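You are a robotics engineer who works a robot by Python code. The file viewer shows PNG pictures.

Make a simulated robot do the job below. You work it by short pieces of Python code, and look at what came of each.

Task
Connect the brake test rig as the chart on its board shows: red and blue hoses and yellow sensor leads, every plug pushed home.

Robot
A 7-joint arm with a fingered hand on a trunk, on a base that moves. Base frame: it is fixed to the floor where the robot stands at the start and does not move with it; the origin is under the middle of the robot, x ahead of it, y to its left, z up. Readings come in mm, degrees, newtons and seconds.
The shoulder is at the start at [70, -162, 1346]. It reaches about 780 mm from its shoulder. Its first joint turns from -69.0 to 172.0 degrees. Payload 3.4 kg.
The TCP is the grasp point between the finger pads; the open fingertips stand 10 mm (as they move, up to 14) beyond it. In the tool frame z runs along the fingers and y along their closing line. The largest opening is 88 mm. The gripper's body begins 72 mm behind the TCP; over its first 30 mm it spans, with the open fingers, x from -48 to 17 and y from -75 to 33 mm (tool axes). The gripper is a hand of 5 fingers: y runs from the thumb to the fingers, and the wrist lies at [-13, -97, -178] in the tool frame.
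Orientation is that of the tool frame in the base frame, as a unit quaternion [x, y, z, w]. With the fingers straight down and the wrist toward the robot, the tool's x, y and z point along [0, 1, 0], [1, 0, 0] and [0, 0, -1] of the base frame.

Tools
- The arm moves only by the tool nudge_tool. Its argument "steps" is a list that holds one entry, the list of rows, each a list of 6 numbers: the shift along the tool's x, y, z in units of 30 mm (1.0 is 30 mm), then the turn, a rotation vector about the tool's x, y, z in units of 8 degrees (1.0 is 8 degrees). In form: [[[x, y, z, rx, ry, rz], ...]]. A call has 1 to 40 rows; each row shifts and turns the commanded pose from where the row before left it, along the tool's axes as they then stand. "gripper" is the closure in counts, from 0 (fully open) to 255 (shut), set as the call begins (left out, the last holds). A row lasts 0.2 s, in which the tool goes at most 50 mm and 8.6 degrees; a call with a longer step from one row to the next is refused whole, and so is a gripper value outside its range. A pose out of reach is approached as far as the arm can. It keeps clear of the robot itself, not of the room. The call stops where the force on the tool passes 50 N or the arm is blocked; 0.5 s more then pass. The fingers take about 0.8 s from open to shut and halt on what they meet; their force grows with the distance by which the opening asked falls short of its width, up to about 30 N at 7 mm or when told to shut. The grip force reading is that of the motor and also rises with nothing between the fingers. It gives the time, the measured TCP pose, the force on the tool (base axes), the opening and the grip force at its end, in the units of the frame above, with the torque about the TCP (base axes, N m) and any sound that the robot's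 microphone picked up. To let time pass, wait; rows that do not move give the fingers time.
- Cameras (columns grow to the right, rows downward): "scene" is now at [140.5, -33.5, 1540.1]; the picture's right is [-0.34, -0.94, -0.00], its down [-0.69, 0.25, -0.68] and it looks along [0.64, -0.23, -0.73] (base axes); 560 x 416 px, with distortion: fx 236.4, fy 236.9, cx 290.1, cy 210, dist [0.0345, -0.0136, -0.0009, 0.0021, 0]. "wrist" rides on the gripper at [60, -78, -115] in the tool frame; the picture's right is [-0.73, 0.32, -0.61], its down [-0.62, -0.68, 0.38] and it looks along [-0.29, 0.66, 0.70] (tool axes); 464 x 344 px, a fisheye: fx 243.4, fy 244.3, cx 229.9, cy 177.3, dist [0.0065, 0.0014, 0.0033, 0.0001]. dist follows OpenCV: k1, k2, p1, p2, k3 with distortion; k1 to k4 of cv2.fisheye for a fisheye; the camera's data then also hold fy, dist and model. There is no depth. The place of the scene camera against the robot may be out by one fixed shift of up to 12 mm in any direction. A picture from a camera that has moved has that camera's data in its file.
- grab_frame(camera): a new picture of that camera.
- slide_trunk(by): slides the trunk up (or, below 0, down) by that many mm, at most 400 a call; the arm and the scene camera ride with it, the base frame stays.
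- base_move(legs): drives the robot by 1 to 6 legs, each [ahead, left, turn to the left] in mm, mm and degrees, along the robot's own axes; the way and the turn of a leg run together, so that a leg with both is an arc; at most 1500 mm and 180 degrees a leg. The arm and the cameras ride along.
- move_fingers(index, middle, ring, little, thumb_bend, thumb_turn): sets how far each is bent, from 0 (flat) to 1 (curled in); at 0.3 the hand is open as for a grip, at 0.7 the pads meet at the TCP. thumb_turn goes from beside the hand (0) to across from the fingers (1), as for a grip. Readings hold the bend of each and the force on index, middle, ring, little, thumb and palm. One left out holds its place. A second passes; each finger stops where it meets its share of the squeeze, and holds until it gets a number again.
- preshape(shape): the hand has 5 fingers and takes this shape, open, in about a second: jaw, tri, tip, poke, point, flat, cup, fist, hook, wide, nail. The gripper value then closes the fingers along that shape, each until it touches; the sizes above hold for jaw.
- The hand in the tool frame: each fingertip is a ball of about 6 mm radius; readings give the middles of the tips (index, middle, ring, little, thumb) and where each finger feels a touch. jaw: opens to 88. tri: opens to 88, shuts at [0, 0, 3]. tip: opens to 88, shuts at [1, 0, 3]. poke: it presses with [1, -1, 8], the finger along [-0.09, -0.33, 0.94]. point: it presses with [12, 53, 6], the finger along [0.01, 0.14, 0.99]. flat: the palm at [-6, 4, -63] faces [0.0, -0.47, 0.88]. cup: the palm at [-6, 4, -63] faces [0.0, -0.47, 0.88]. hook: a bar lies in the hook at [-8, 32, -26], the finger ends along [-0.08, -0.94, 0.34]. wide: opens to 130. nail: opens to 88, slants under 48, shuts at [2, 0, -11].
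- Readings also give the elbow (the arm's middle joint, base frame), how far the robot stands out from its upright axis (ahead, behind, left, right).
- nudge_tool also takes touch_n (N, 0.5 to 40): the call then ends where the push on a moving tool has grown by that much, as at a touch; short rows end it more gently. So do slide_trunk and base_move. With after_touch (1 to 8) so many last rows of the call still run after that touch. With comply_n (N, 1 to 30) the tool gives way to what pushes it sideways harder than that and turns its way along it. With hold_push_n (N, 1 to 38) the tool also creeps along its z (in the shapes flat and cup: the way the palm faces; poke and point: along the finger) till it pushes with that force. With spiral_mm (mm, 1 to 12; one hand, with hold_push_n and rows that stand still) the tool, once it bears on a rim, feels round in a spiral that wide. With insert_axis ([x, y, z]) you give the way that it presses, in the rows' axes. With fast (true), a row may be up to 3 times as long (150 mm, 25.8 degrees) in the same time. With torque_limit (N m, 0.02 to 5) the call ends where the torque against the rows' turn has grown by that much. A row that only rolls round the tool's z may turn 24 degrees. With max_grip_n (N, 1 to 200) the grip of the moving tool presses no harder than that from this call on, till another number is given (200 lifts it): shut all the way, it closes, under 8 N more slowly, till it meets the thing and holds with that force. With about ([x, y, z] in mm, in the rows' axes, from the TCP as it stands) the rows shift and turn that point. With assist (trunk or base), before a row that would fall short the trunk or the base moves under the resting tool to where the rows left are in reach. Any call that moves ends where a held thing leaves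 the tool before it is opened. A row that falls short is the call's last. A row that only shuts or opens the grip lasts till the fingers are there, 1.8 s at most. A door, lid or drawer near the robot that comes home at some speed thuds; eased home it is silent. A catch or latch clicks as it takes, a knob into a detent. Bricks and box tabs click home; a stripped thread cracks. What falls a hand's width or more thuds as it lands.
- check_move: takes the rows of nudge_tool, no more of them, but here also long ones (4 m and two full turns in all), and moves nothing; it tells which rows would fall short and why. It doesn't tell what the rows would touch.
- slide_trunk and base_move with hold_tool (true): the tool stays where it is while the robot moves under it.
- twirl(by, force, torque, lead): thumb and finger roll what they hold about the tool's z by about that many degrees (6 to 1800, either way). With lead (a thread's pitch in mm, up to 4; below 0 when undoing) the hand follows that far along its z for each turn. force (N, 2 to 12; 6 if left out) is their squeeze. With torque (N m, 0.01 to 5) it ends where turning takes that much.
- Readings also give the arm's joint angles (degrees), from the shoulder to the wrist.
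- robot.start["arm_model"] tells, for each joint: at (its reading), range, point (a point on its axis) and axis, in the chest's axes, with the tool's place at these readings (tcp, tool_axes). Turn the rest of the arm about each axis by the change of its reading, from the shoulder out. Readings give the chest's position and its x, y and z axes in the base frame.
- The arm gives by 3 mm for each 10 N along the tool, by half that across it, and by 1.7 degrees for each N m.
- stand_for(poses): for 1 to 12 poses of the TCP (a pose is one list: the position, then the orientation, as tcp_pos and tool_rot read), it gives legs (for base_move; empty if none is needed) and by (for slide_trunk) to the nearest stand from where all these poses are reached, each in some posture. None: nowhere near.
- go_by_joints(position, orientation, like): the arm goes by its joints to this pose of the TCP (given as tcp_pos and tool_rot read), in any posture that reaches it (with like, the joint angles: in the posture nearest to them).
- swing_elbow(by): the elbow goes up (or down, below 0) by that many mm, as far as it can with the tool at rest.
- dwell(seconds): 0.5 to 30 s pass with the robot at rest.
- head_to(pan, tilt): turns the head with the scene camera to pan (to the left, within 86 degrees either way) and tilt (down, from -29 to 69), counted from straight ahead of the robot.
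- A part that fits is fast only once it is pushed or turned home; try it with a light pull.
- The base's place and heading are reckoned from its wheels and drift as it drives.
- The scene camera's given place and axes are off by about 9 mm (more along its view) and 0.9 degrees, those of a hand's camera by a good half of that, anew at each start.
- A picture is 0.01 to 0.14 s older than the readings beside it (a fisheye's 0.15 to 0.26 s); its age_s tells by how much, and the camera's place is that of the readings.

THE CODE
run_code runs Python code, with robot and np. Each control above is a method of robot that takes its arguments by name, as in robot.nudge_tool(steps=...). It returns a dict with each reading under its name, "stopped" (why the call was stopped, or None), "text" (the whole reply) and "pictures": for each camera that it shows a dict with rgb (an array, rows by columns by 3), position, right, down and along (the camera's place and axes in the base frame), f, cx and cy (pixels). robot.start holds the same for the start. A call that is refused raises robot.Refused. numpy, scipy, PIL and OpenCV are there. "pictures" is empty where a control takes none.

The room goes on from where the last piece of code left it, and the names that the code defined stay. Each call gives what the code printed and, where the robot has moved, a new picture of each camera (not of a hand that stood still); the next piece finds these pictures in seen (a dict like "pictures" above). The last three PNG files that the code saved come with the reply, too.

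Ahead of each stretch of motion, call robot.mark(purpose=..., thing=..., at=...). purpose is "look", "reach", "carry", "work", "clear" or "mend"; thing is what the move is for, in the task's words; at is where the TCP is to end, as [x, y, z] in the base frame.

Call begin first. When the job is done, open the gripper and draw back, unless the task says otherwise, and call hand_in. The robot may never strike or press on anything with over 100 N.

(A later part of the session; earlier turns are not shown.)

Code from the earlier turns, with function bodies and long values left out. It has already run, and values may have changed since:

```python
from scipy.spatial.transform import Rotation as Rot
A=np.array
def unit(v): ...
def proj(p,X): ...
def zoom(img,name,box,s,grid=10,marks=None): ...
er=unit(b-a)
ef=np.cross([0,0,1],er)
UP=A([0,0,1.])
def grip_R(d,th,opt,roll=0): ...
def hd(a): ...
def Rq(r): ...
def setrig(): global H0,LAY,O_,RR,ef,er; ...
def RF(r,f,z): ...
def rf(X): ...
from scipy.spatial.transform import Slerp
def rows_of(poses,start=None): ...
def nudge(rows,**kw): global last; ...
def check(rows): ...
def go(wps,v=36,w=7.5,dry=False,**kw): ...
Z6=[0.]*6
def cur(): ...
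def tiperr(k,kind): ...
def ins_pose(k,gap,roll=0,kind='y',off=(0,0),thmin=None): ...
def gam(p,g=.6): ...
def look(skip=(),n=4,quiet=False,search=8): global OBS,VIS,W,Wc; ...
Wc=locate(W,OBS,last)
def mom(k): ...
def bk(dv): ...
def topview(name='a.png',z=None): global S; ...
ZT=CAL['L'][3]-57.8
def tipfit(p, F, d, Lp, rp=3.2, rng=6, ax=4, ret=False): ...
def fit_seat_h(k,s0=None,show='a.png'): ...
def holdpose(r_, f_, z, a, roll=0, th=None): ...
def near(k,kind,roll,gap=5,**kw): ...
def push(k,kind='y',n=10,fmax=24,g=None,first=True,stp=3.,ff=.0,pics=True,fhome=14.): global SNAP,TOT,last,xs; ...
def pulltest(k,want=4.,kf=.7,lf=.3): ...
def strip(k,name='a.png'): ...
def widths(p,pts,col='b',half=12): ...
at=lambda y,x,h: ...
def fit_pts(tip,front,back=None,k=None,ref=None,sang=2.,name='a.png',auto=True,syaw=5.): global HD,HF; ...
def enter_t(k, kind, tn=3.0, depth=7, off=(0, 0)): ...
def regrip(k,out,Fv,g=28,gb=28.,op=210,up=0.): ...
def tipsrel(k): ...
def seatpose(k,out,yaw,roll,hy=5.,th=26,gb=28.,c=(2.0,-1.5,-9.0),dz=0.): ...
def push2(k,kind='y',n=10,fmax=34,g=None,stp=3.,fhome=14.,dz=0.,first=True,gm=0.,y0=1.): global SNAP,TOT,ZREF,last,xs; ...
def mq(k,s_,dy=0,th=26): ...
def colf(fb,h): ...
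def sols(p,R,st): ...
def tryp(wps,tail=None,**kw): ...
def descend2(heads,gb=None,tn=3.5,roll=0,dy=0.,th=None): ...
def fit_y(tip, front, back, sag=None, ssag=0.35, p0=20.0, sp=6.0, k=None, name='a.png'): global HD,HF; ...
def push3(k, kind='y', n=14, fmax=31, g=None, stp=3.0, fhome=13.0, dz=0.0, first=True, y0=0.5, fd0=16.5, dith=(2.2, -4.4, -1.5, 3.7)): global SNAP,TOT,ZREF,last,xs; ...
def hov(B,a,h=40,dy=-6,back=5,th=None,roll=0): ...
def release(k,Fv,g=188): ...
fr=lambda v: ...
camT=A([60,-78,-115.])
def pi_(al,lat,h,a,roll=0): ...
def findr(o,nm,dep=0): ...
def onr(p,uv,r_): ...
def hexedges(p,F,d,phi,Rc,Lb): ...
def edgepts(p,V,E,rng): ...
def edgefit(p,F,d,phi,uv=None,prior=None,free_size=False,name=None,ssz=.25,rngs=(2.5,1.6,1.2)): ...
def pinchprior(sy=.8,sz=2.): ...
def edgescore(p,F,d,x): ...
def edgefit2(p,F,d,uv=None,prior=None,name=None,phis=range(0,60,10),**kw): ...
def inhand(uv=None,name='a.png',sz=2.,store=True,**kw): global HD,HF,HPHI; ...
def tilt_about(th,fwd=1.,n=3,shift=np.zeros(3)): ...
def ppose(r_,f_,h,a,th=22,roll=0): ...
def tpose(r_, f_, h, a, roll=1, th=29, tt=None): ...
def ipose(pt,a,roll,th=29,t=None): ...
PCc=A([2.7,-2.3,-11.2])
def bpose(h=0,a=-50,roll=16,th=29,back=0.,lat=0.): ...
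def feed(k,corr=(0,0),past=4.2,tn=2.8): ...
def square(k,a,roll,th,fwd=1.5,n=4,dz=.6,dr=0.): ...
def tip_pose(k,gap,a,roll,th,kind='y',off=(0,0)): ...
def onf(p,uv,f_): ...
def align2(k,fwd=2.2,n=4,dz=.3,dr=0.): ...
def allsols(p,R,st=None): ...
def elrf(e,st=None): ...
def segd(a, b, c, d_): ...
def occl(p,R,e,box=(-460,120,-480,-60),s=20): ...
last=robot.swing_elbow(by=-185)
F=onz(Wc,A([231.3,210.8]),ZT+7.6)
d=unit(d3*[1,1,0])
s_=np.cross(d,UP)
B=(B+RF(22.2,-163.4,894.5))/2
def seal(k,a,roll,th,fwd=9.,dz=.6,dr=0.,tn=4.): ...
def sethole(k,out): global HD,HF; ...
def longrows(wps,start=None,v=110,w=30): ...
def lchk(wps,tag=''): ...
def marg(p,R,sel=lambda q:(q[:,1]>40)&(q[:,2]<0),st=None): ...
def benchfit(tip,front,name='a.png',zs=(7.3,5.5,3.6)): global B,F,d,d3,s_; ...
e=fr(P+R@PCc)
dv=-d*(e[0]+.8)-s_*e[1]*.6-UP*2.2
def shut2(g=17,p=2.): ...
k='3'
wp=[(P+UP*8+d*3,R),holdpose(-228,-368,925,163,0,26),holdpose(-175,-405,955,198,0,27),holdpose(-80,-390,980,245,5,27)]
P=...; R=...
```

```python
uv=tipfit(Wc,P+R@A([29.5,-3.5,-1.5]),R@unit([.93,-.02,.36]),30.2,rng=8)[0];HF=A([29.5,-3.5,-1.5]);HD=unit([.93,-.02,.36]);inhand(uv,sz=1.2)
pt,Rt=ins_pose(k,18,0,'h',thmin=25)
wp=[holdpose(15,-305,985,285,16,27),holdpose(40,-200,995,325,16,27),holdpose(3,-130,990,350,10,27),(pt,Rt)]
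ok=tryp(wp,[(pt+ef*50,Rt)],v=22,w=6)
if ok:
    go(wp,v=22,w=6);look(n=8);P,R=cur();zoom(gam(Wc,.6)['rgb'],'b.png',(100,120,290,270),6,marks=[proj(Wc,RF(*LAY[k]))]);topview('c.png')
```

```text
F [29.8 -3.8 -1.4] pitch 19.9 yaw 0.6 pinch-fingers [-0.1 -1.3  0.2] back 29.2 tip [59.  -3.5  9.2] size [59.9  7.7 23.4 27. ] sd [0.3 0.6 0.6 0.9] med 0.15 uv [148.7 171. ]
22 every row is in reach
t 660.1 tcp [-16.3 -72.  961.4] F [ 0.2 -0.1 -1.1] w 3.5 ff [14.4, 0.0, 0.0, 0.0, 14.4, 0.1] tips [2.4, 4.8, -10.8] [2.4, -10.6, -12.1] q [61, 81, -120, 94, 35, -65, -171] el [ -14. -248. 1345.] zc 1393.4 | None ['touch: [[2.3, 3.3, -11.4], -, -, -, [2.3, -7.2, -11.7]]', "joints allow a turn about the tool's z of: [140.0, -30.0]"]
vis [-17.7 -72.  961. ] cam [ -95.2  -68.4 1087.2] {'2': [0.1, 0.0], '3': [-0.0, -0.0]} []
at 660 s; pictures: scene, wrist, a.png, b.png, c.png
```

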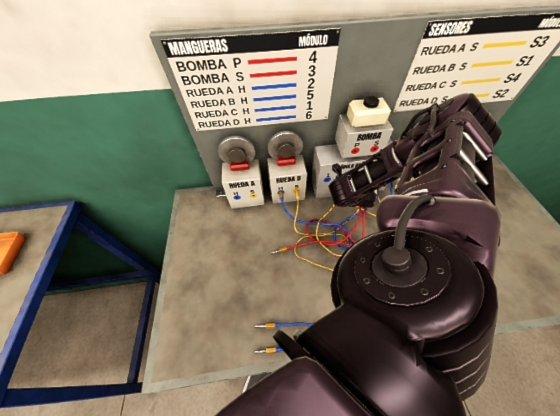

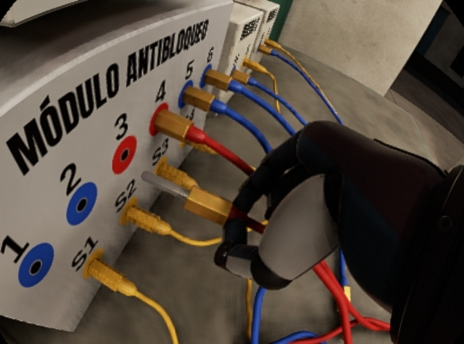

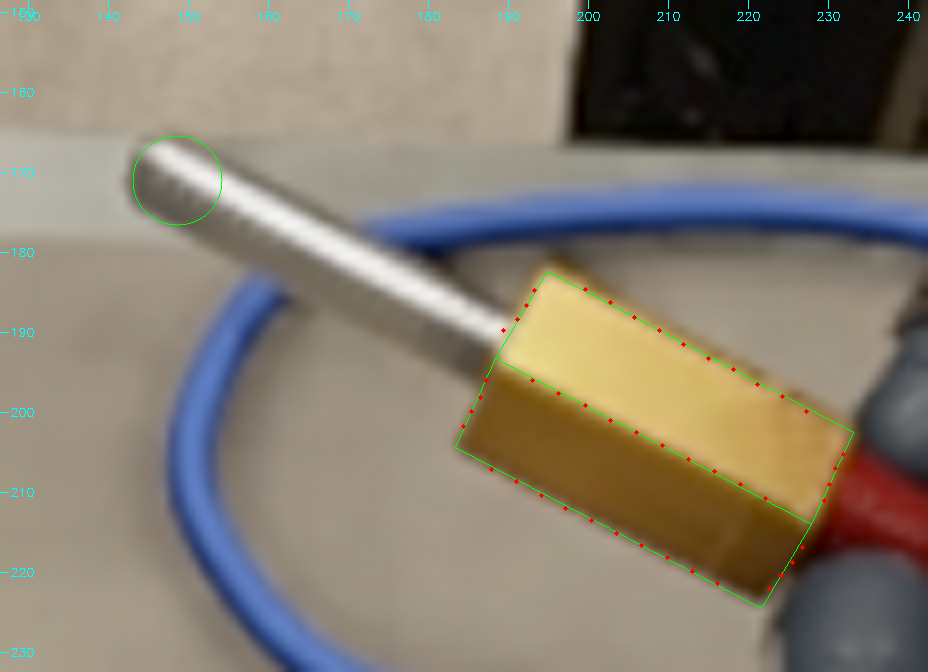

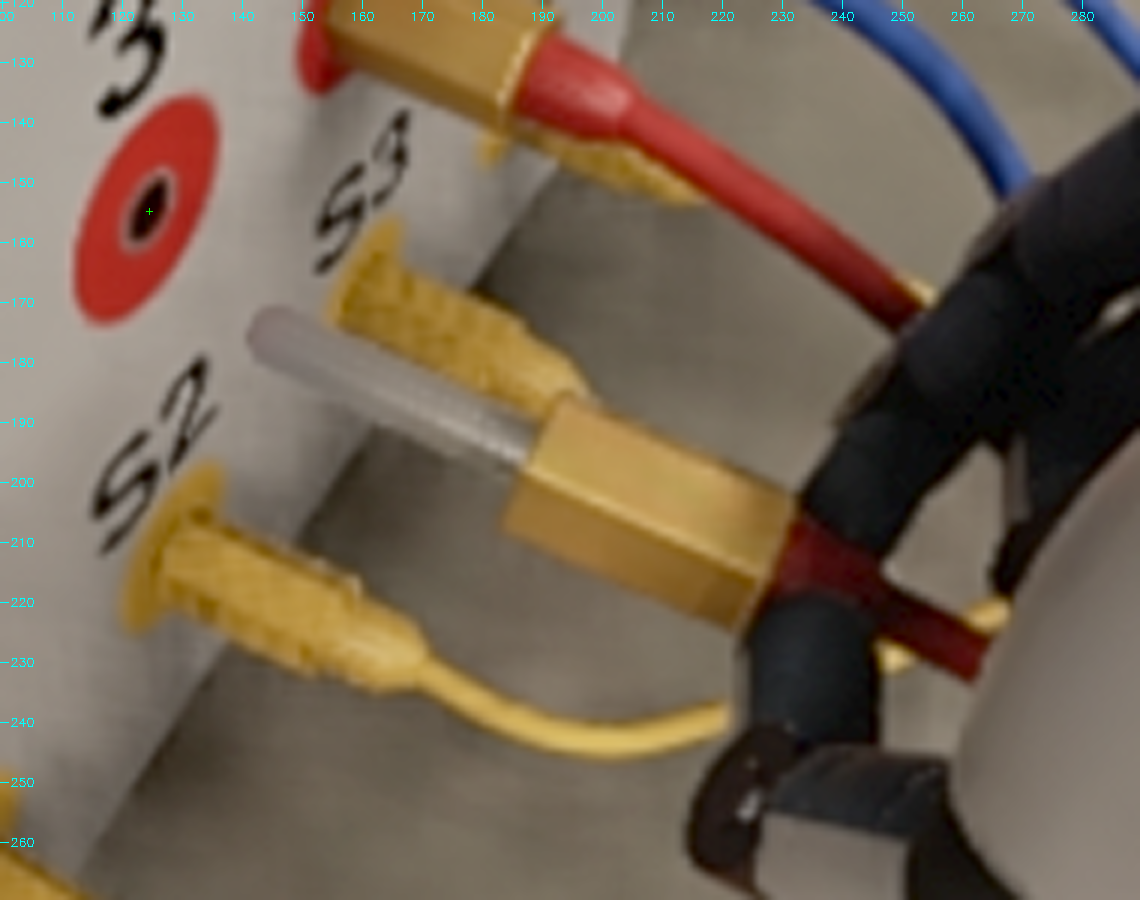

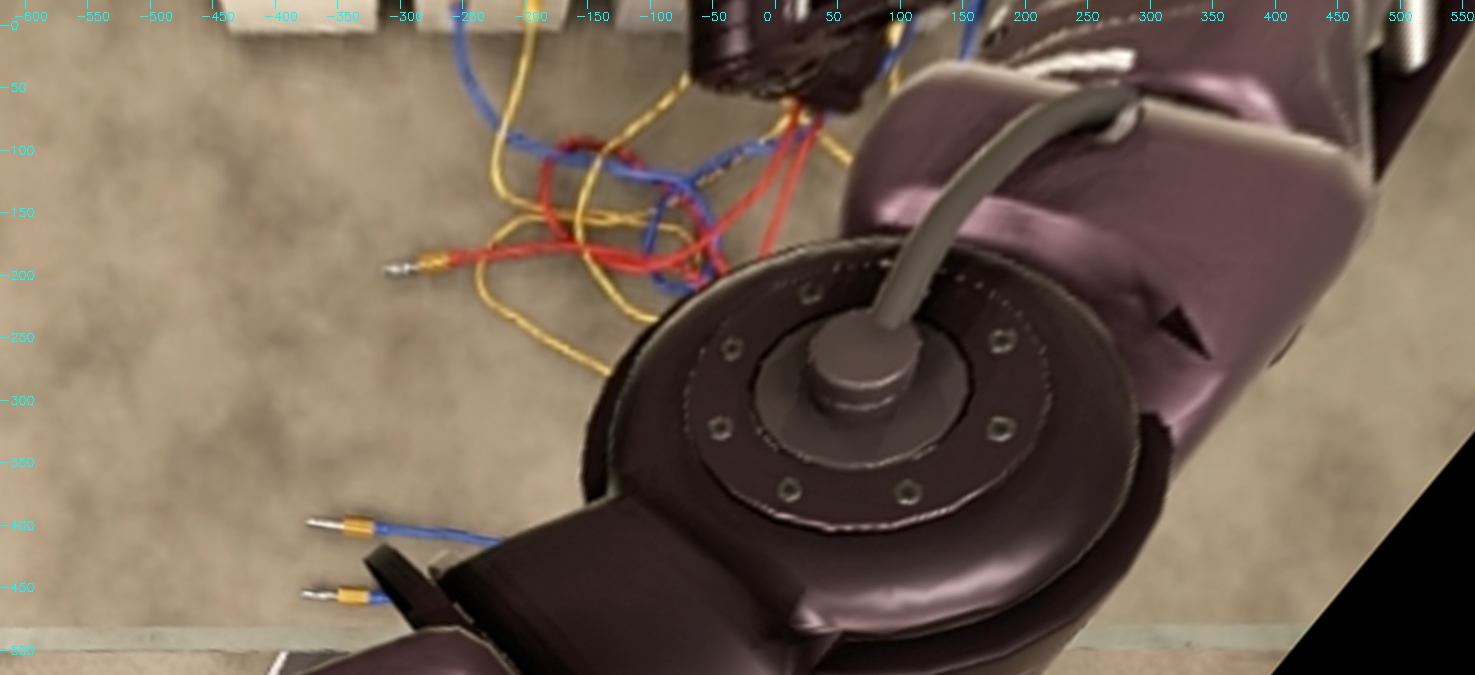

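```python
uv=tipfit(Wc,P+R@HF,R@HD,30.2,rng=8)[0];print(uv);HF=A([29.3,-4.8,.3]);HD=unit([.91,0,.41])
inhand(uv,sz=1.);tiperr(k,'h')
pt,Rt=ins_pose(k,5,0,'h',thmin=24)
if lchk([(pt,Rt),(pt+ef*12,Rt),holdpose(-20,-40,978,0,0,27),holdpose(-20,-18,978,0,0,27)]):
    near(k,'h',0,5,thmin=24)
    look(n=8);P,R=cur();uv=tipfit(Wc,P+R@HF,R@HD,30.2)[0];print(uv)
    inhand(uv,sz=1.,name='c.png');e=tiperr(k,'h');c=proj(Wc,RF(*LAY[k]))
    zoom(gam(Wc,.6)['rgb'],'b.png',(c[0]-30,c[1]-30,c[0]+70,c[1]+50),10,marks=[c,proj(Wc,RF(*LAY[k])-ef*(3.2-e[1])),uv])
```

```text
[146.2 176. ]
F [29.4 -5.1 -1. ] pitch 20.8 yaw -3.0 pinch-fingers [-0.1 -0.7  0.1] back 29.0 tip [58.3 -6.7 10. ] size [15.6  7.7 23.3 27. ] sd [0.3 0.5 0.6 0.8] med 0.14 uv [146.3 175.8]
tip-socket [-5.14, -15.86, -1.76] yaw 3.7 pitch 4.3
 4 every row is in reach
t 662.0 tcp [-13.5 -64.5 965.8] F [ 0.4 -0.8 -0.2] w 3.5 ff [14.4, 0.1, 0.1, 0.1, 14.3, 0.0] tips [2.4, 4.8, -10.8] [2.4, -10.6, -12.1] q [71, 78, -131, 90, 42, -65, -172] el [ -24. -237. 1348.] zc 1393.9 | None ['touch: [[3.1, 2.8, -11.5], -, -, -, [1.6, -7.9, -12.4]]', "joints allow a turn about the tool's z of: [140.0, -20.0]"]
vis [-15.2 -62.9 965.2] cam [ -94.4  -51.8 1089.9] {'1': [0.0, 0.0], '2': [0.0, 0.0], '3': [-0.0, -0.1]} []
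[146.1 175.5]
F [29.5 -5.2 -1.2] pitch 20.2 yaw -3.1 pinch-fingers [-0.1 -0.7  0.3] back 29.0 tip [58.5 -6.9  9.5] size [15.9  7.7 23.3 27. ] sd [0.3 0.5 0.6 0.8] med 0.19 uv [146.2 175.4]
tip-socket [0.63, -6.06, 1.83] yaw 0.1 pitch 4.0
at 662 s; pictures: scene, wrist, a.png, c.png, b.png
```

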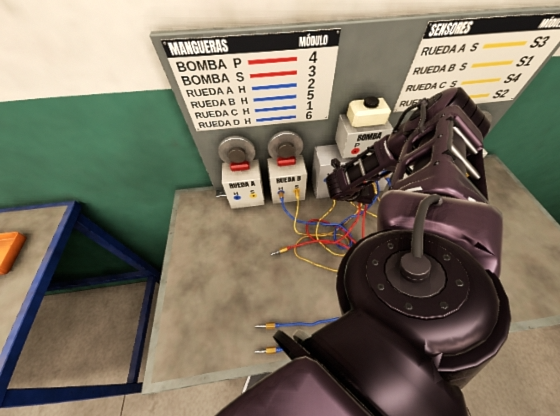

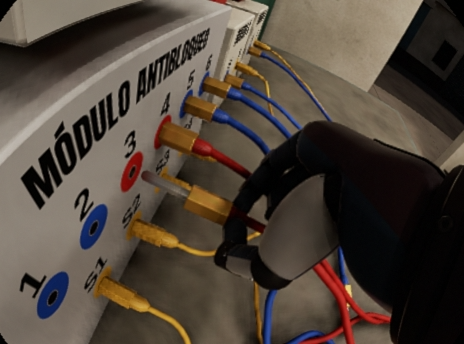

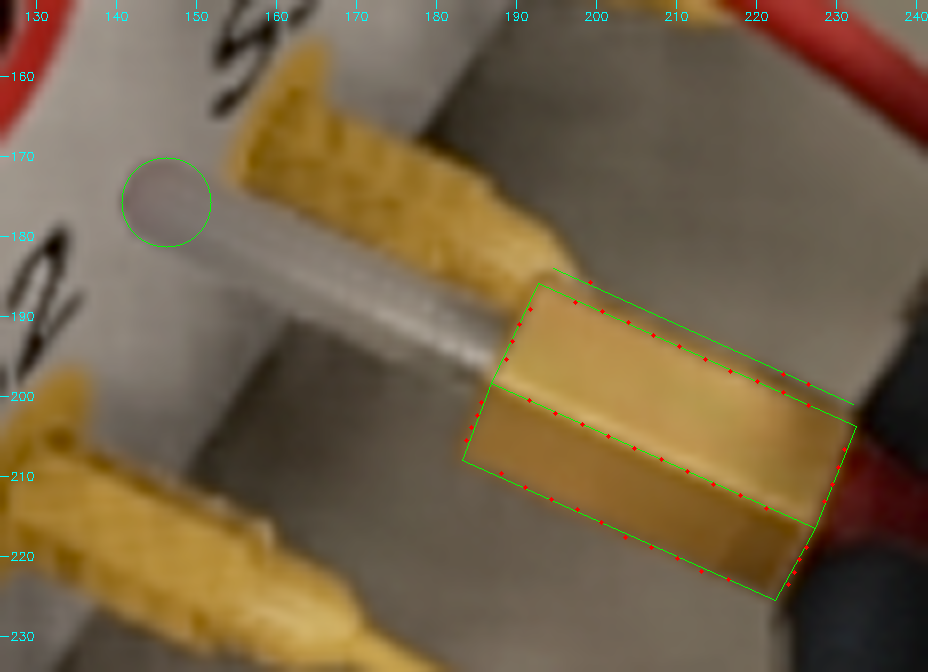

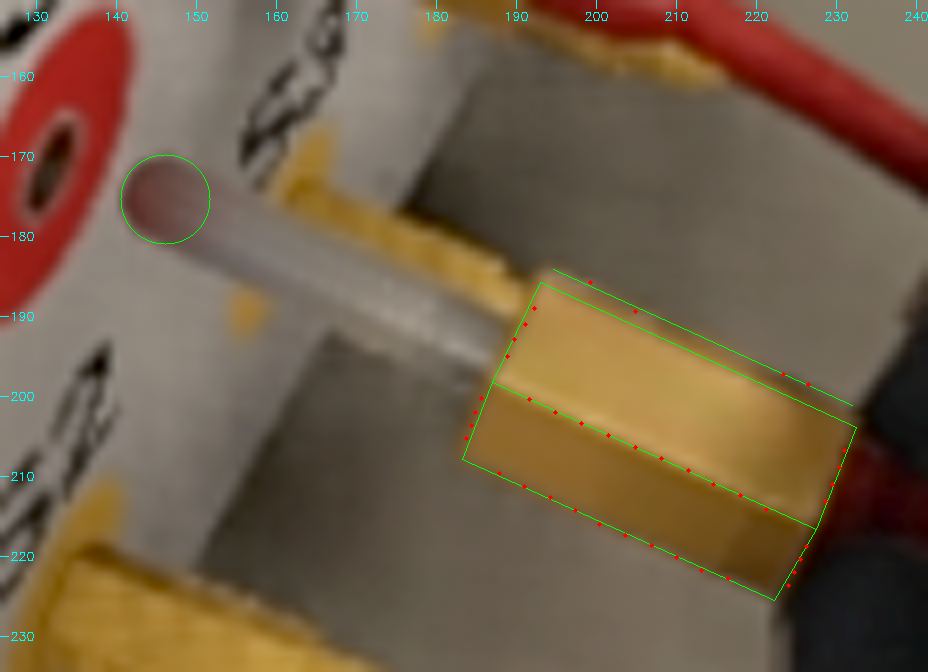

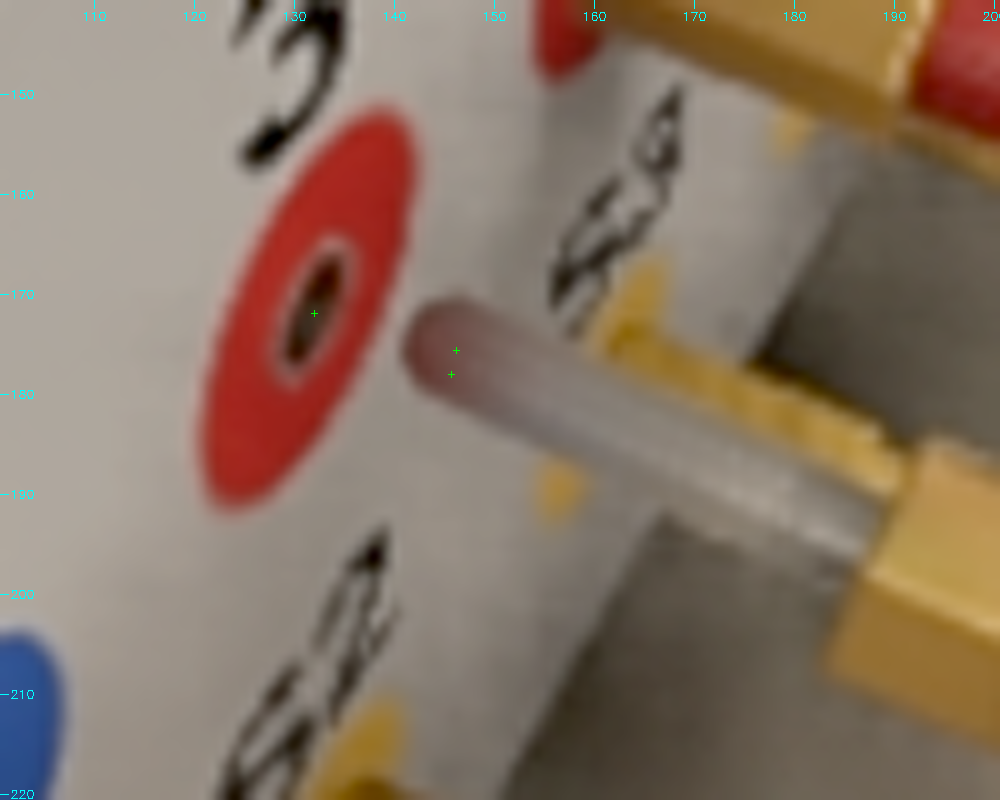

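```python
def closein(k,adv=3.,gain=.9):
    global e,uv,P,R
    e=tiperr(k,'h');dv=-(er*e[0]+UP*e[2])*gain+ef*adv;nudge([bk(dv*.5),bk(dv*.5)])
    look(n=8);P,R=cur();uv=tipfit(Wc,P+R@HF,R@HD,30.2,rng=3,ax=2)[0];print(uv)
    inhand(uv,sz=1.,name='c.png');e=tiperr(k,'h');c=proj(Wc,RF(*LAY[k]))
    zoom(gam(Wc,.6)['rgb'],'b.png',(c[0]-30,c[1]-30,c[0]+70,c[1]+50),10,marks=[c,proj(Wc,RF(*LAY[k])-ef*(3.2-e[1])),uv])
closein(k,2.5)
```

```text
tip-socket [0.63, -6.06, 1.83] yaw 0.1 pitch 4.0
t 662.7 tcp [-14.9 -61.3 963.6] F [0.1 0.7 0.2] w 3.5 ff [14.3, 0.0, 0.1, 0.0, 14.3, 0.0] tips [2.4, 4.8, -10.8] [2.4, -10.6, -12.1] q [71, 78, -131, 89, 42, -64, -172] el [ -25. -236. 1346.] zc 1393.9 | None ['touch: [[3.2, 1.9, -11.2], -, -, -, [1.9, -7.1, -11.5]]', "joints allow a turn about the tool's z of: [140.0, -20.0]"]
vis [-15.4 -61.7 964.4] cam [ -94.9  -50.3 1088.9] {'1': [0.0, -0.1], '2': [0.0, 0.0], '3': [-0.0, 0.0]} []
[146.2 175.7]
F [29.5 -5.2 -1.1] pitch 20.8 yaw -2.9 pinch-fingers [-0.1 -0.8  0. ] back 29.1 tip [58.5 -6.8  9.8] size [16.2  7.7 23.4 27. ] sd [0.3 0.5 0.6 0.8] med 0.20 uv [146.2 175.6]
tip-socket [0.6, -4.82, 0.59] yaw -0.2 pitch 3.2
at 663 s; pictures: scene, wrist, c.png, b.png
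```

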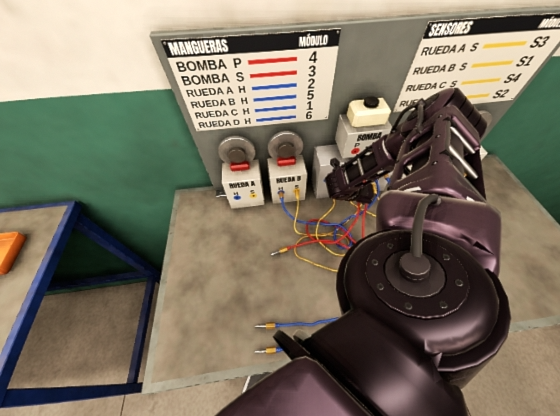

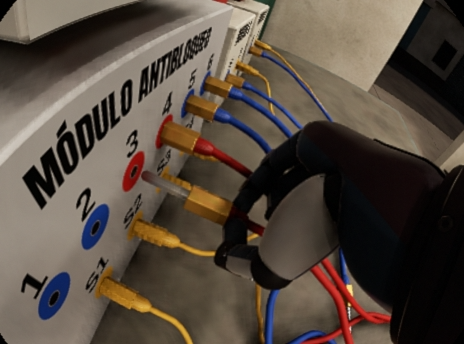

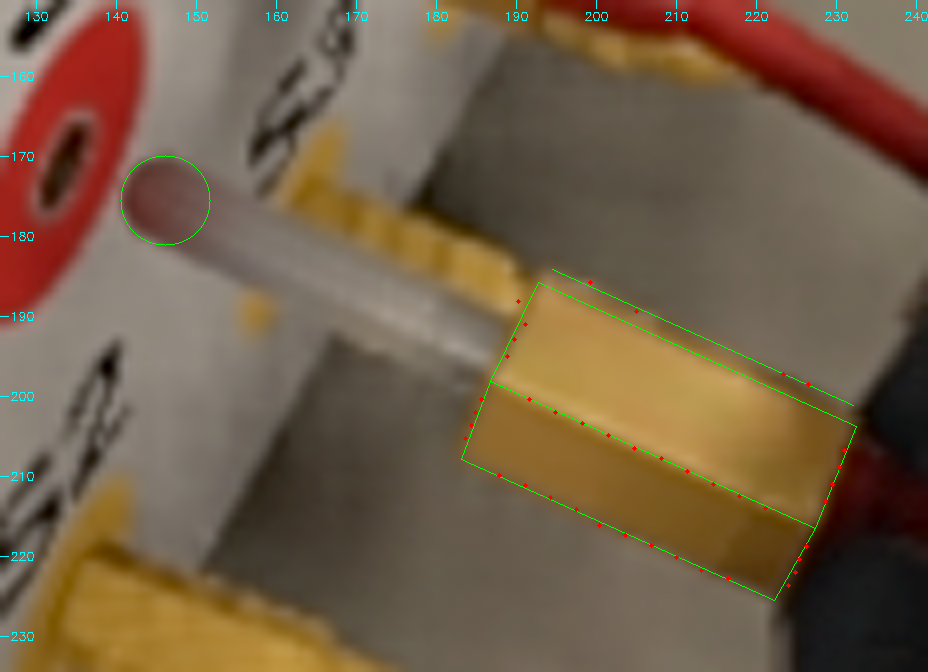

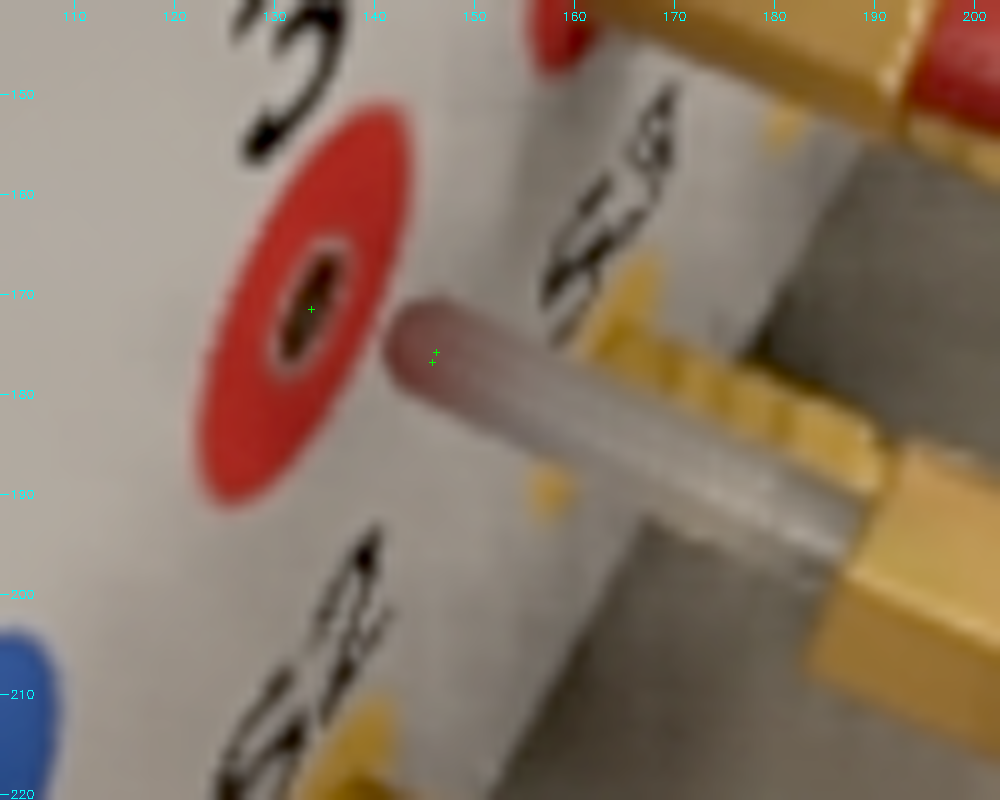

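```python
feed(k,(-.6,-.6))
```

```text
t 664.7 tcp [-16.6 -49.9 963.2] F [ 0.3 -0.5 -0.8] w 3.5 ff [14.5, 0.0, 0.0, 0.0, 14.4, 0.1] tips [2.4, 4.8, -10.8] [2.4, -10.6, -12.1] q [77, 75, -139, 87, 45, -62, -172] el [ -39. -228. 1353.] zc 1393.0 | None ['touch: [[2.8, 2.2, -10.9], -, -, -, [2.0, -6.6, -12.1]]', "joints allow a turn about the tool's z of: [140.0, -20.0]"]
vis [-16.  -51.3 962.4] cam [ -95.6  -39.7 1086.9] {'1': [-0.0, 0.0], '2': [0.0, -0.0]} []
tip-socket [-0.06, 5.6, -1.49] yaw -0.1 pitch 3.1
F [ 0.3 -0.5 -0.8] M about hole [ -0.8 -26.   34.1]
index [  8.4 -53.7  -5.2] thumb [ -7.1 -53.4  -4.2] mid [  0.6 -53.6  -4.7]
at 665 s; pictures: scene, wrist, b.png
```

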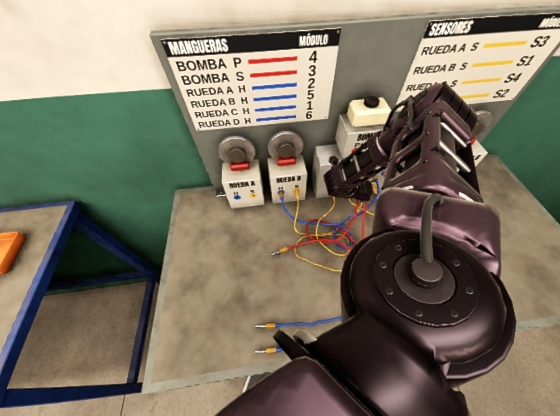

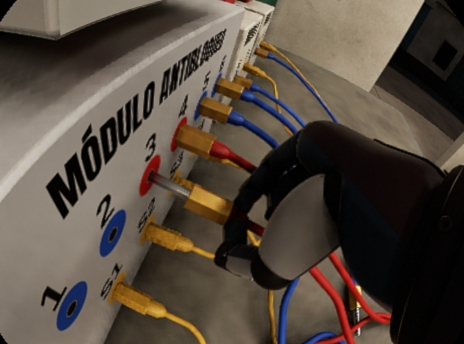

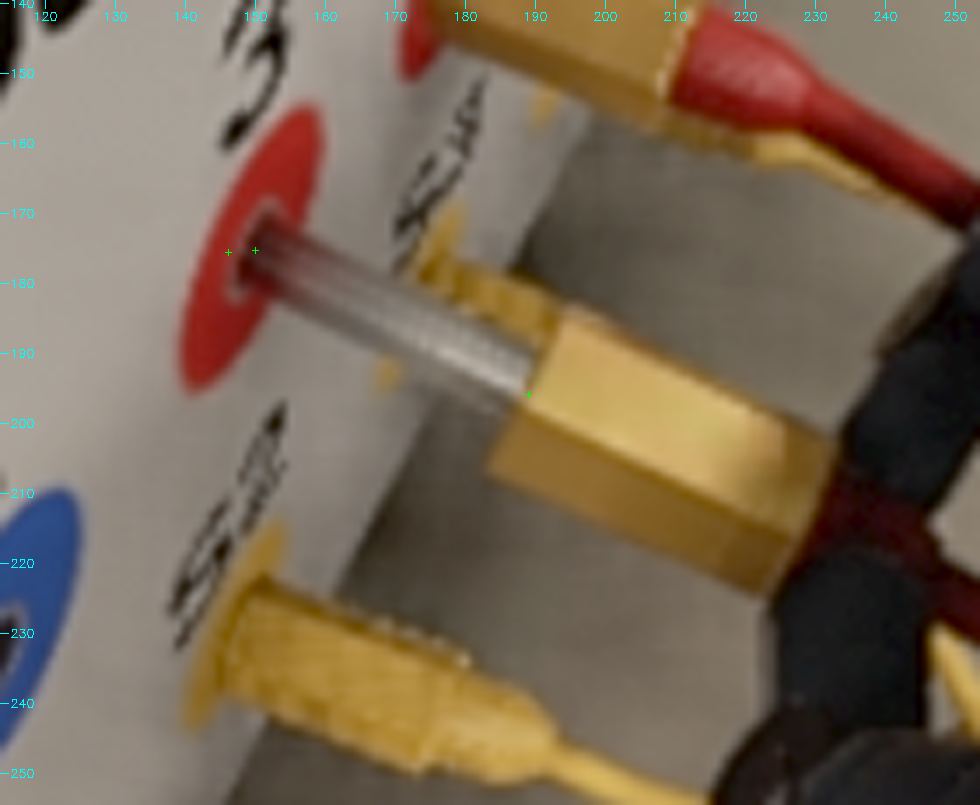

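```python
sel=lambda q:(q[:,1]>40)&(q[:,2]<0)&(q[:,5]<0)&(q[:,4]>0)&(q[:,6]<0)
for f_ in(-45,-27,-17):
  for th in(24,28,32):
    print(f_,th,[((a,rl),marg(*holdpose(-20,f_,978,a,rl,th),sel)[0]) for a in(-3,0) for rl in(-6,0,6,12)])
print(marg(*holdpose(-20,-27,978,-3,6,30),sel))
```

```text
-45 24 [((-3, -6), 0), ((-3, 0), -1), ((-3, 6), -1), ((-3, 12), -1), ((0, -6), 0), ((0, 0), -1), ((0, 6), -1), ((0, 12), -1)]
-45 28 [((-3, -6), 3), ((-3, 0), 4), ((-3, 6), 2), ((-3, 12), 3), ((0, -6), 3), ((0, 0), 4), ((0, 6), 1), ((0, 12), 2)]
-45 32 [((-3, -6), 8), ((-3, 0), 10), ((-3, 6), 8), ((-3, 12), 10), ((0, -6), 8), ((0, 0), 9), ((0, 6), 8), ((0, 12), 9)]
-27 24 [((-3, -6), -1), ((-3, 0), -1), ((-3, 6), -1), ((-3, 12), -1), ((0, -6), -1), ((0, 0), -1), ((0, 6), -1), ((0, 12), -1)]
-27 28 [((-3, -6), 2), ((-3, 0), 1), ((-3, 6), 2), ((-3, 12), -1), ((0, -6), 3), ((0, 0), 1), ((0, 6), 2), ((0, 12), -1)]
-27 32 [((-3, -6), 6), ((-3, 0), 7), ((-3, 6), 6), ((-3, 12), 7), ((0, -6), 5), ((0, 0), 7), ((0, 6), 5), ((0, 12), 6)]
-17 24 [((-3, -6), -1), ((-3, 0), -1), ((-3, 6), -1), ((-3, 12), -1), ((0, -6), -1), ((0, 0), -1), ((0, 6), -1), ((0, 12), -1)]
-17 28 [((-3, -6), 0), ((-3, 0), 1), ((-3, 6), 0), ((-3, 12), -1), ((0, -6), 1), ((0, 0), 0), ((0, 6), 0), ((0, 12), -1)]
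-17 32 [((-3, -6), 6), ((-3, 0), 5), ((-3, 6), 7), ((-3, 12), 5), ((0, -6), 6), ((0, 0), 5), ((0, 6), 6), ((0, 12), 4)]
(5, [79, 75, -142, 84, 42, -54, -166])
at 665 s; pictures: none, as the robot has not moved
```

```python
def seal(k,a,roll,th,fwd=9.,dz=.6,dr=0.,tn=4.,m=3):
    P,R=cur();c=(A(last['fingertips'][0])+A(last['fingertips'][4]))/2;e=rf(P+R@c)-LAY[k];Rg=grip_R(hd(a),th,'A',roll);sl=Slerp([0,1],Rot.from_matrix([R,Rg]));ps=[]
    n=max(m,int(round(fwd/1.5)))
    for i in range(1,n+1):
        t=min(i/m,1);R2=sl(t).as_matrix();ps.append((P+R@c+ef*fwd*i/n-(er*(e[0]-dr)+UP*(e[2]-dz))*t-R2@c,R2))
    rows=rows_of(ps);t=check(rows+[np.r_[Rg.T@ef*14/30,0,0,0].tolist()]*2);print('cam at seat',rf(ps[-1][0]+Rg@camT)-[0,e[1]+fwd+29,0],t[:100].split('fingertips')[0])
    if not t.startswith('every'): raise RuntimeError
    nudge(rows,touch_n=tn);look(quiet=True);tipsrel(k);mom(k)
seal(k,-2,0,33,fwd=7.5,m=4)
P,R=cur();xs,im=fit_seat_h(k,-rf(P+R@PCc)[1]-29)
```

```text
cam at seat [ -95.1  -34.5 1097.3] every row is in reach

t 666.6 tcp [-15.6 -43.7 968.8] F [ 0.6 -0.9 -0.5] w 3.3 ff [16.0, 0.0, 0.1, 0.0, 15.2, 0.0] tips [2.4, 4.8, -10.8] [1.2, -10.7, -12.0] q [68, 77, -130, 90, 33, -64, -162] el [ -27. -237. 1344.] zc 1393.5 | stopped in row 5: the force on the tool changed by as much as was asked; the commanded pose now lies on the row's line, as far along as the tool got ['touch: [[3.6, 2.1, -10.6], -, -, -, [2.4, -6.8, -9.5]]', "joints allow a turn about the tool's z of: [130.0, -60.0]", "stopped in row 5: the force on the tool changed by as much as was asked; the commanded pose now lies on the row's line, as far along as the tool got"]
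index [  7.7 -47.6  -0.1] thumb [ -7.8 -48.7   0.4] mid [ -0.  -48.2   0.1]
F [ 0.6 -0.9 -0.5] M about hole [-69.9 -15.5  12.9]
seat: out 18.6 yaw -1.0 lat 0.2 grip back 29.1 phi 6
at 667 s; pictures: scene, wrist, a.png
```

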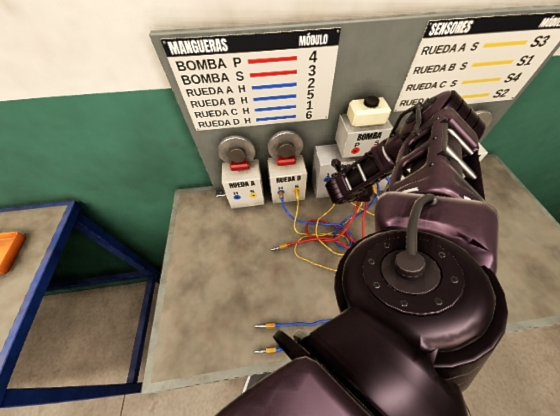

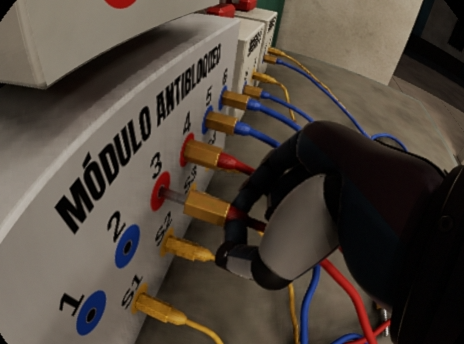

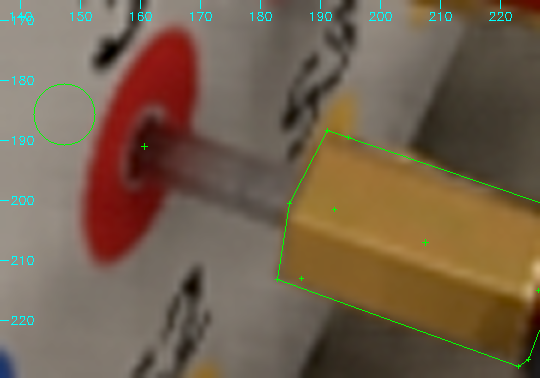

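```python
sethole(k,18.6)
push(k,'h',n=8,g=18,stp=[5,5.5,5.5,4.5,4,3.5,3,3])
```

```text
F [ 0.6 -0.9 -0.5] M about hole [-69.9 -15.5  12.9]
t 667.2 tcp [-15.6 -39.7 969.5] w 2.3 ff 19.5 16.3   | F [ 0.3 -3.2 -1.5] M about hole [ -7.5  20.6 -72. ]
seat: out 15.0 yaw -0.4 lat 0.3 grip back 29.3 phi 6
t 668.0 tcp [-15.7 -37.4 969.4] w 2.3 ff 25.0 16.9   | F [-0.2 -9.2 -0.6] M about hole [-29.4 -25.9 -74.6]
seat: out 11.7 yaw 0.3 lat 0.1 grip back 29.4 phi 6
t 668.7 tcp [-15.9 -32.1 970.1] w 2.3 ff 25.9 16.8   | F [ -0.  -10.1  -1.4] M about hole [ -16.2  -28.  -129.5]
seat: out 6.5 yaw -0.6 lat 0.3 grip back 29.4 phi 6
t 669.3 tcp [-18.  -26.9 971. ] w 2.3 ff 26.4 16.4  snap | F [ 0.5 -9.4 -1.7] M about hole [ 16.3   4.9 -64. ]
seat: out 2.0 yaw -0.7 lat 0.2 grip back 29.6 phi 5
t 670.0 tcp [-17.5 -26.7 969.6] w 2.3 ff 27.7 16.4   | F [  1.3 -10.6  -1.5] M about hole [-23.2  -6.7 -58.4]
seat: out 0.4 yaw -0.9 lat 0.1 grip back 29.4 phi 6
t 670.7 tcp [-17.4 -26.6 970.1] w 2.3 ff 33.6 16.4   | F [  1.3 -16.8  -3. ] M about hole [ -0.6   8.9 -94.9]
seat: out 0.3 yaw -0.5 lat 0.2 grip back 29.5 phi 5
snap True commanded [-3.5 26.5  1.2]
at 671 s; pictures: scene, wrist, a.png
```

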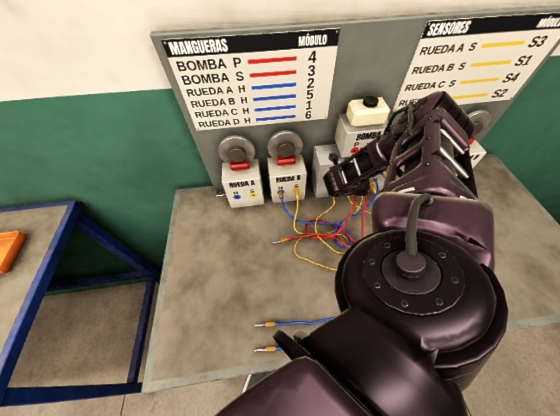

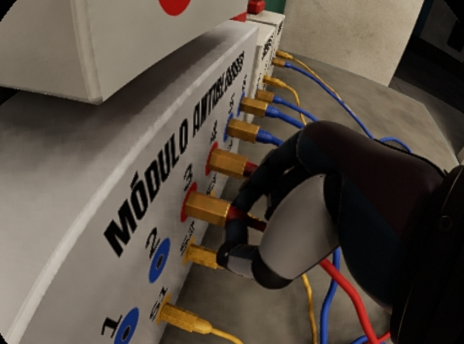

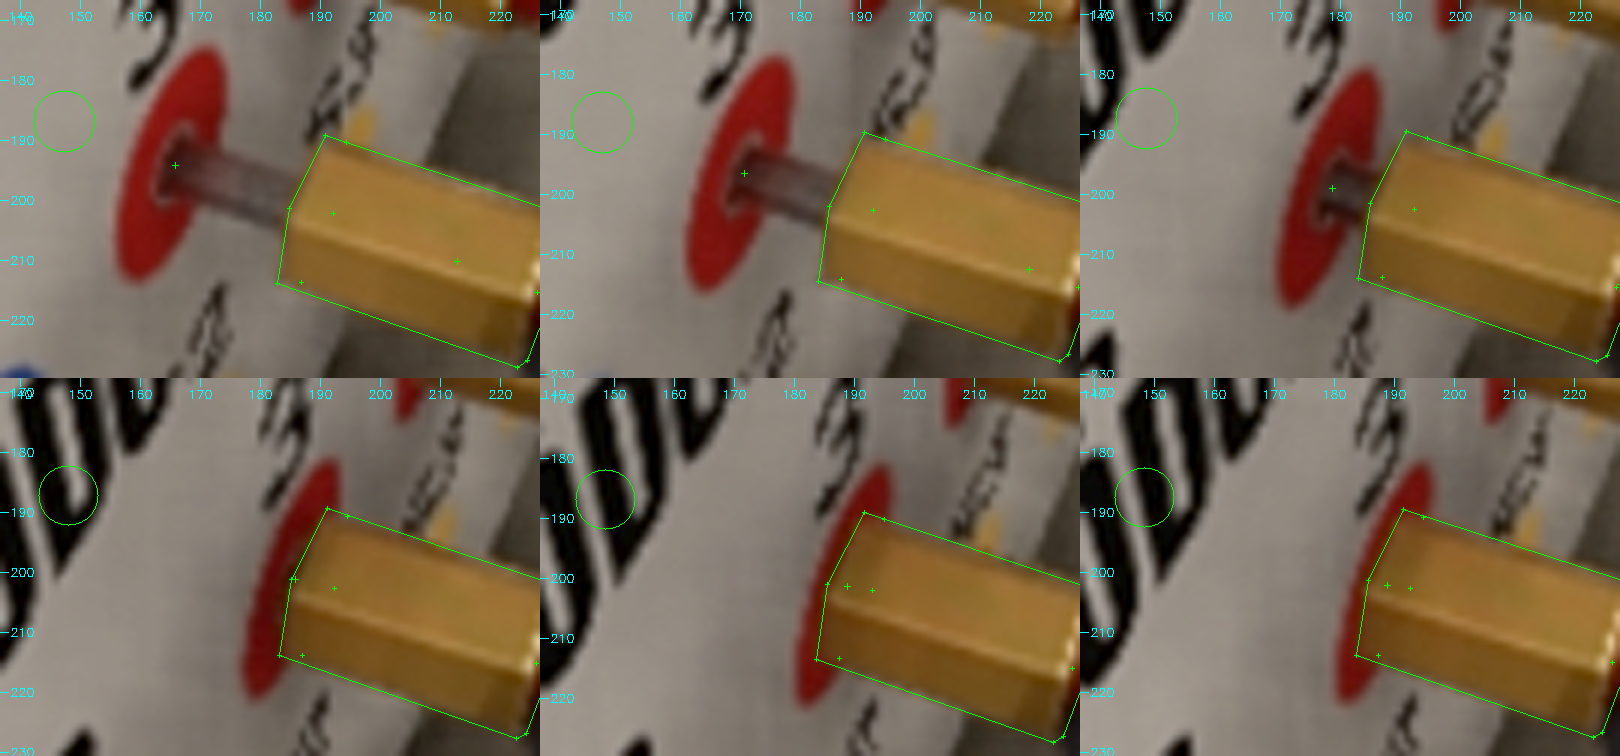

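```python
Fv=pulltest(k,4,.62);look(quiet=True);xs,im=fit_seat_h(k,.5)
if xs[0]<1.2 and Fv[1]>2: release(k,Fv,208)
look(quiet=True);topview('b.png')
```

```text
F [  1.3 -16.8  -3. ] M about hole [ 12.3   8.6 -87.9]
t 672.1 tcp [-18.7 -25.9 970.1] F [2.9 5.1 0.8] w 1.0 ff [18.0, 0.0, 0.0, 0.1, 15.6, 0.0] tips [2.4, 5.5, -9.1] [1.8, -10.4, -11.6] q [69, 76, -129, 87, 35, -63, -164] el [ -34. -232. 1338.] zc 1391.2 | None ['mean force: [3.72, -3.95, 0.21]', 'touch: [[4.8, 3.5, -8.7], -, -, -, [2.2, -6.5, -10.6]]', "joints allow a turn about the tool's z of: [130.0, -50.0]"]
F [2.6 5.  0.5] M about hole [-63.7  -5.4  33. ]
seat: out 0.4 yaw -1.4 lat -0.2 grip back 30.4 phi 6
t 673.0 tcp [-19.1 -28.4 969.9] F [-0.3  0.1 -0.2] w 17.6 ff [0.0, 0.0, 0.0, 0.0, 0.1, 0.0] tips [2.2, 14.8, -9.6] [1.9, -14.9, -12.6] q [69, 76, -129, 86, 35, -63, -164] el [ -35. -234. 1338.] zc 1392.8 | None ["joints allow a turn about the tool's z of: [130.0, -50.0]"]
at 673 s; pictures: scene, wrist, a.png, b.png
```

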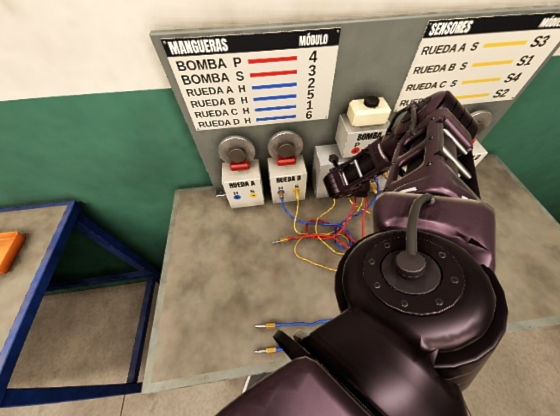

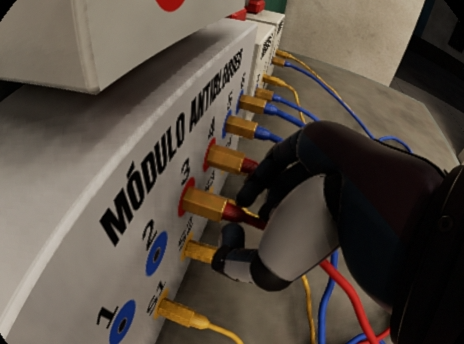

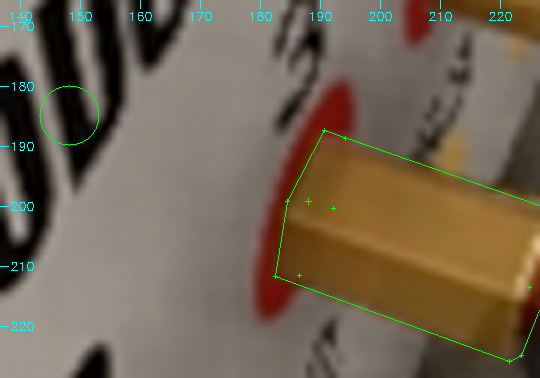

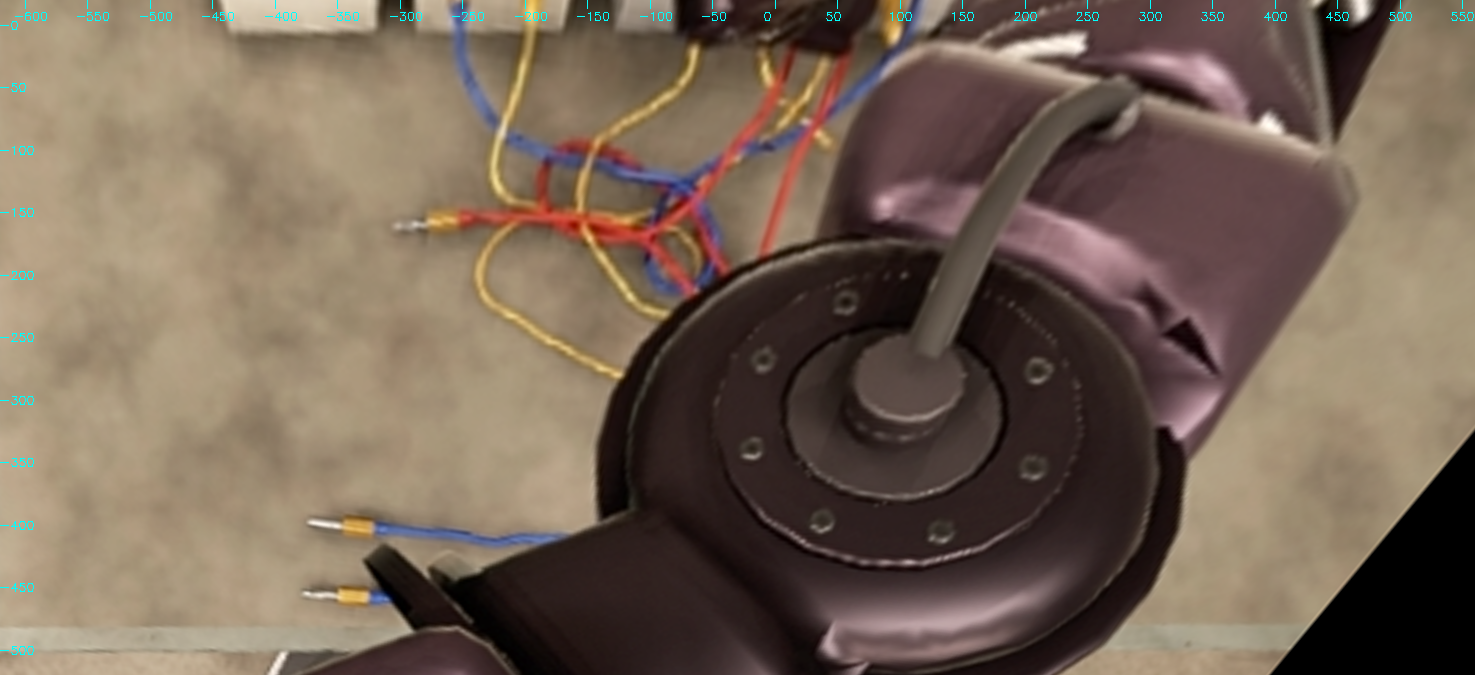

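```python
P,R=cur();w1=(P-R[:,2]*22-ef*8,R)
Bb=RF(-321,-402,ZT+7);w4=hov(Bb,86,36,th=26,back=8);w5=hov(Bb,86,0,0,0,th=26)
car=[holdpose(-330,-392,925,80,0,26),holdpose(-300,-300,970,55,0,26),holdpose(-190,-190,995,22,0,26),holdpose(-70,-110,990,3,-4,26),holdpose(-59,-72,978,0,-4,26),holdpose(-59,-20,978,0,-4,28)]
for nm,mid in [('ccw',[holdpose(-40,-130,1030,15,0,33),holdpose(-200,-300,1000,60,0,30)]),('ccw2',[holdpose(-10,-140,1030,25,10,33),holdpose(-60,-260,1000,85,0,30),holdpose(-220,-370,970,86,0,28)]),('cw',[holdpose(0,-150,1030,-15,10,33),holdpose(-20,-300,1000,-80,10,30),holdpose(-150,-380,990,-160,0,28),holdpose(-280,-390,960,-230,0,28)])]:
    lchk([w1]+mid+[w4,w5],nm);lchk([w1]+mid+[w4,w5]+car,nm+'+carry')
print(allsols(*w5));print(marg(*w5))
for c_ in car: print(allsols(*c_),marg(*c_))
```

```text
ccw 8 would fall short: row 4, 5, 6, 7, 8 (row 4: joint 6 at its end (1 is at the shoulder); short by 81.0 mm and 15.0 degrees; another posture of the arm reaches the last pose; with assist the robot looks for a place from which the rows are in reach)
ccw+carry 16 would fall short: row 4, 5, 6, 7, 8, 9, 10, 11, 12, 13, 14 (row 4: joint 6 at its end (1 is at the shoulder); short by 81.0 mm and 15.0 degrees; another posture of the arm reaches the last pose; with assist the robot looks for a place from which the rows are in reach)
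ccw2 10 would fall short: row 6, 7, 8, 9, 10 (row 6: joint 3, 7 at its end (1 is at the shoulder); short by 13.0 mm and 0.0 degrees; another posture of the arm reaches the last pose; with assist the robot looks for a place from which the rows are in reach)
ccw2+carry 18 would fall short: row 6, 7, 8, 9, 10, 11, 12, 13, 14, 15, 16 (row 6: joint 3, 7 at its end (1 is at the shoulder); short by 13.0 mm and 0.0 degrees; another posture of the arm reaches the last pose; with assist the robot looks for a place from which the rows are in reach)
cw 14 would fall short: row 9 (row 9: joint 5 at its end (1 is at the shoulder); short by 6.0 mm and 3.0 degrees; another posture of the arm reaches the last pose; with assist the robot looks for a place from which the rows are in reach)
cw+carry 22 would fall short: row 9, 18, 19, 20, 21, 22 (row 9: joint 5 at its end (1 is at the shoulder); short by 6.0 mm and 3.0 degrees; another posture of the arm reaches the last pose; with assist the robot looks for a place from which the rows are in reach)
['out 30 [-35, 30, -40, 113, -52, -56, 126]', 'mid 18 [-48, 6, -14, 113, -47, -32, 97]', 'in 16 [-49, -10, -1, 113, -27, -21, 65]', 'outflip 30 [-35, 30, -40, 113, 128, 56, -54]']
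(11, [-16, 41, -67, 113, -47, -73, 141])
['out 22 [-39, 24, -34, 122, -49, -61, 116]', 'mid 18 [-48, 6, -17, 122, -46, -44, 97]', 'in 15 [-51, -10, -5, 122, -35, -31, 74]', 'outflip 22 [-39, 24, -34, 122, 131, 61, -64]'] (-1, None)
['out 10 [-36, 11, -14, 130, -39, -73, 106]', 'mid 13 [-37, 7, -11, 130, -40, -70, 102]', 'in 13 [-38, -10, 0, 130, -38, -58, 86]', 'outflip 10 [-36, 11, -14, 130, 141, 73, -74]'] (-1, None)
['mid 5 [-17, -9, 26, 126, -34, -77, 88]', 'in 9 [-13, -16, 32, 126, -35, -72, 80]'] (-1, None)
['out 7 [78, 4, 139, 106, 16, -23, -58]', 'mid 22 [64, -8, 122, 106, -23, -24, -2]', 'in 15 [54, -13, 110, 106, -37, -30, 23]', 'outflip 4 [80, 7, 143, 106, -157, 24, 112]'] (2, [75, 76, -135, 106, 34, -79, -162])
['out 13 [73, 5, 134, 95, 0, -11, -38]', 'mid 28 [60, -4, 116, 95, -49, -21, 29]', 'outflip 10 [6, 4, 48, 95, 140, 73, -88]'] (12, [72, 73, -132, 95, -140, 73, 13])
['out 28 [22, 3, 61, 82, -50, -59, 85]', 'mid 35 [27, 1, 68, 82, -55, -53, 80]', 'outflip 28 [22, 3, 61, 82, 130, 59, -95]'] (17, [64, 70, -120, 82, -139, 70, 5])
at 673 s; pictures: scene, wrist
```

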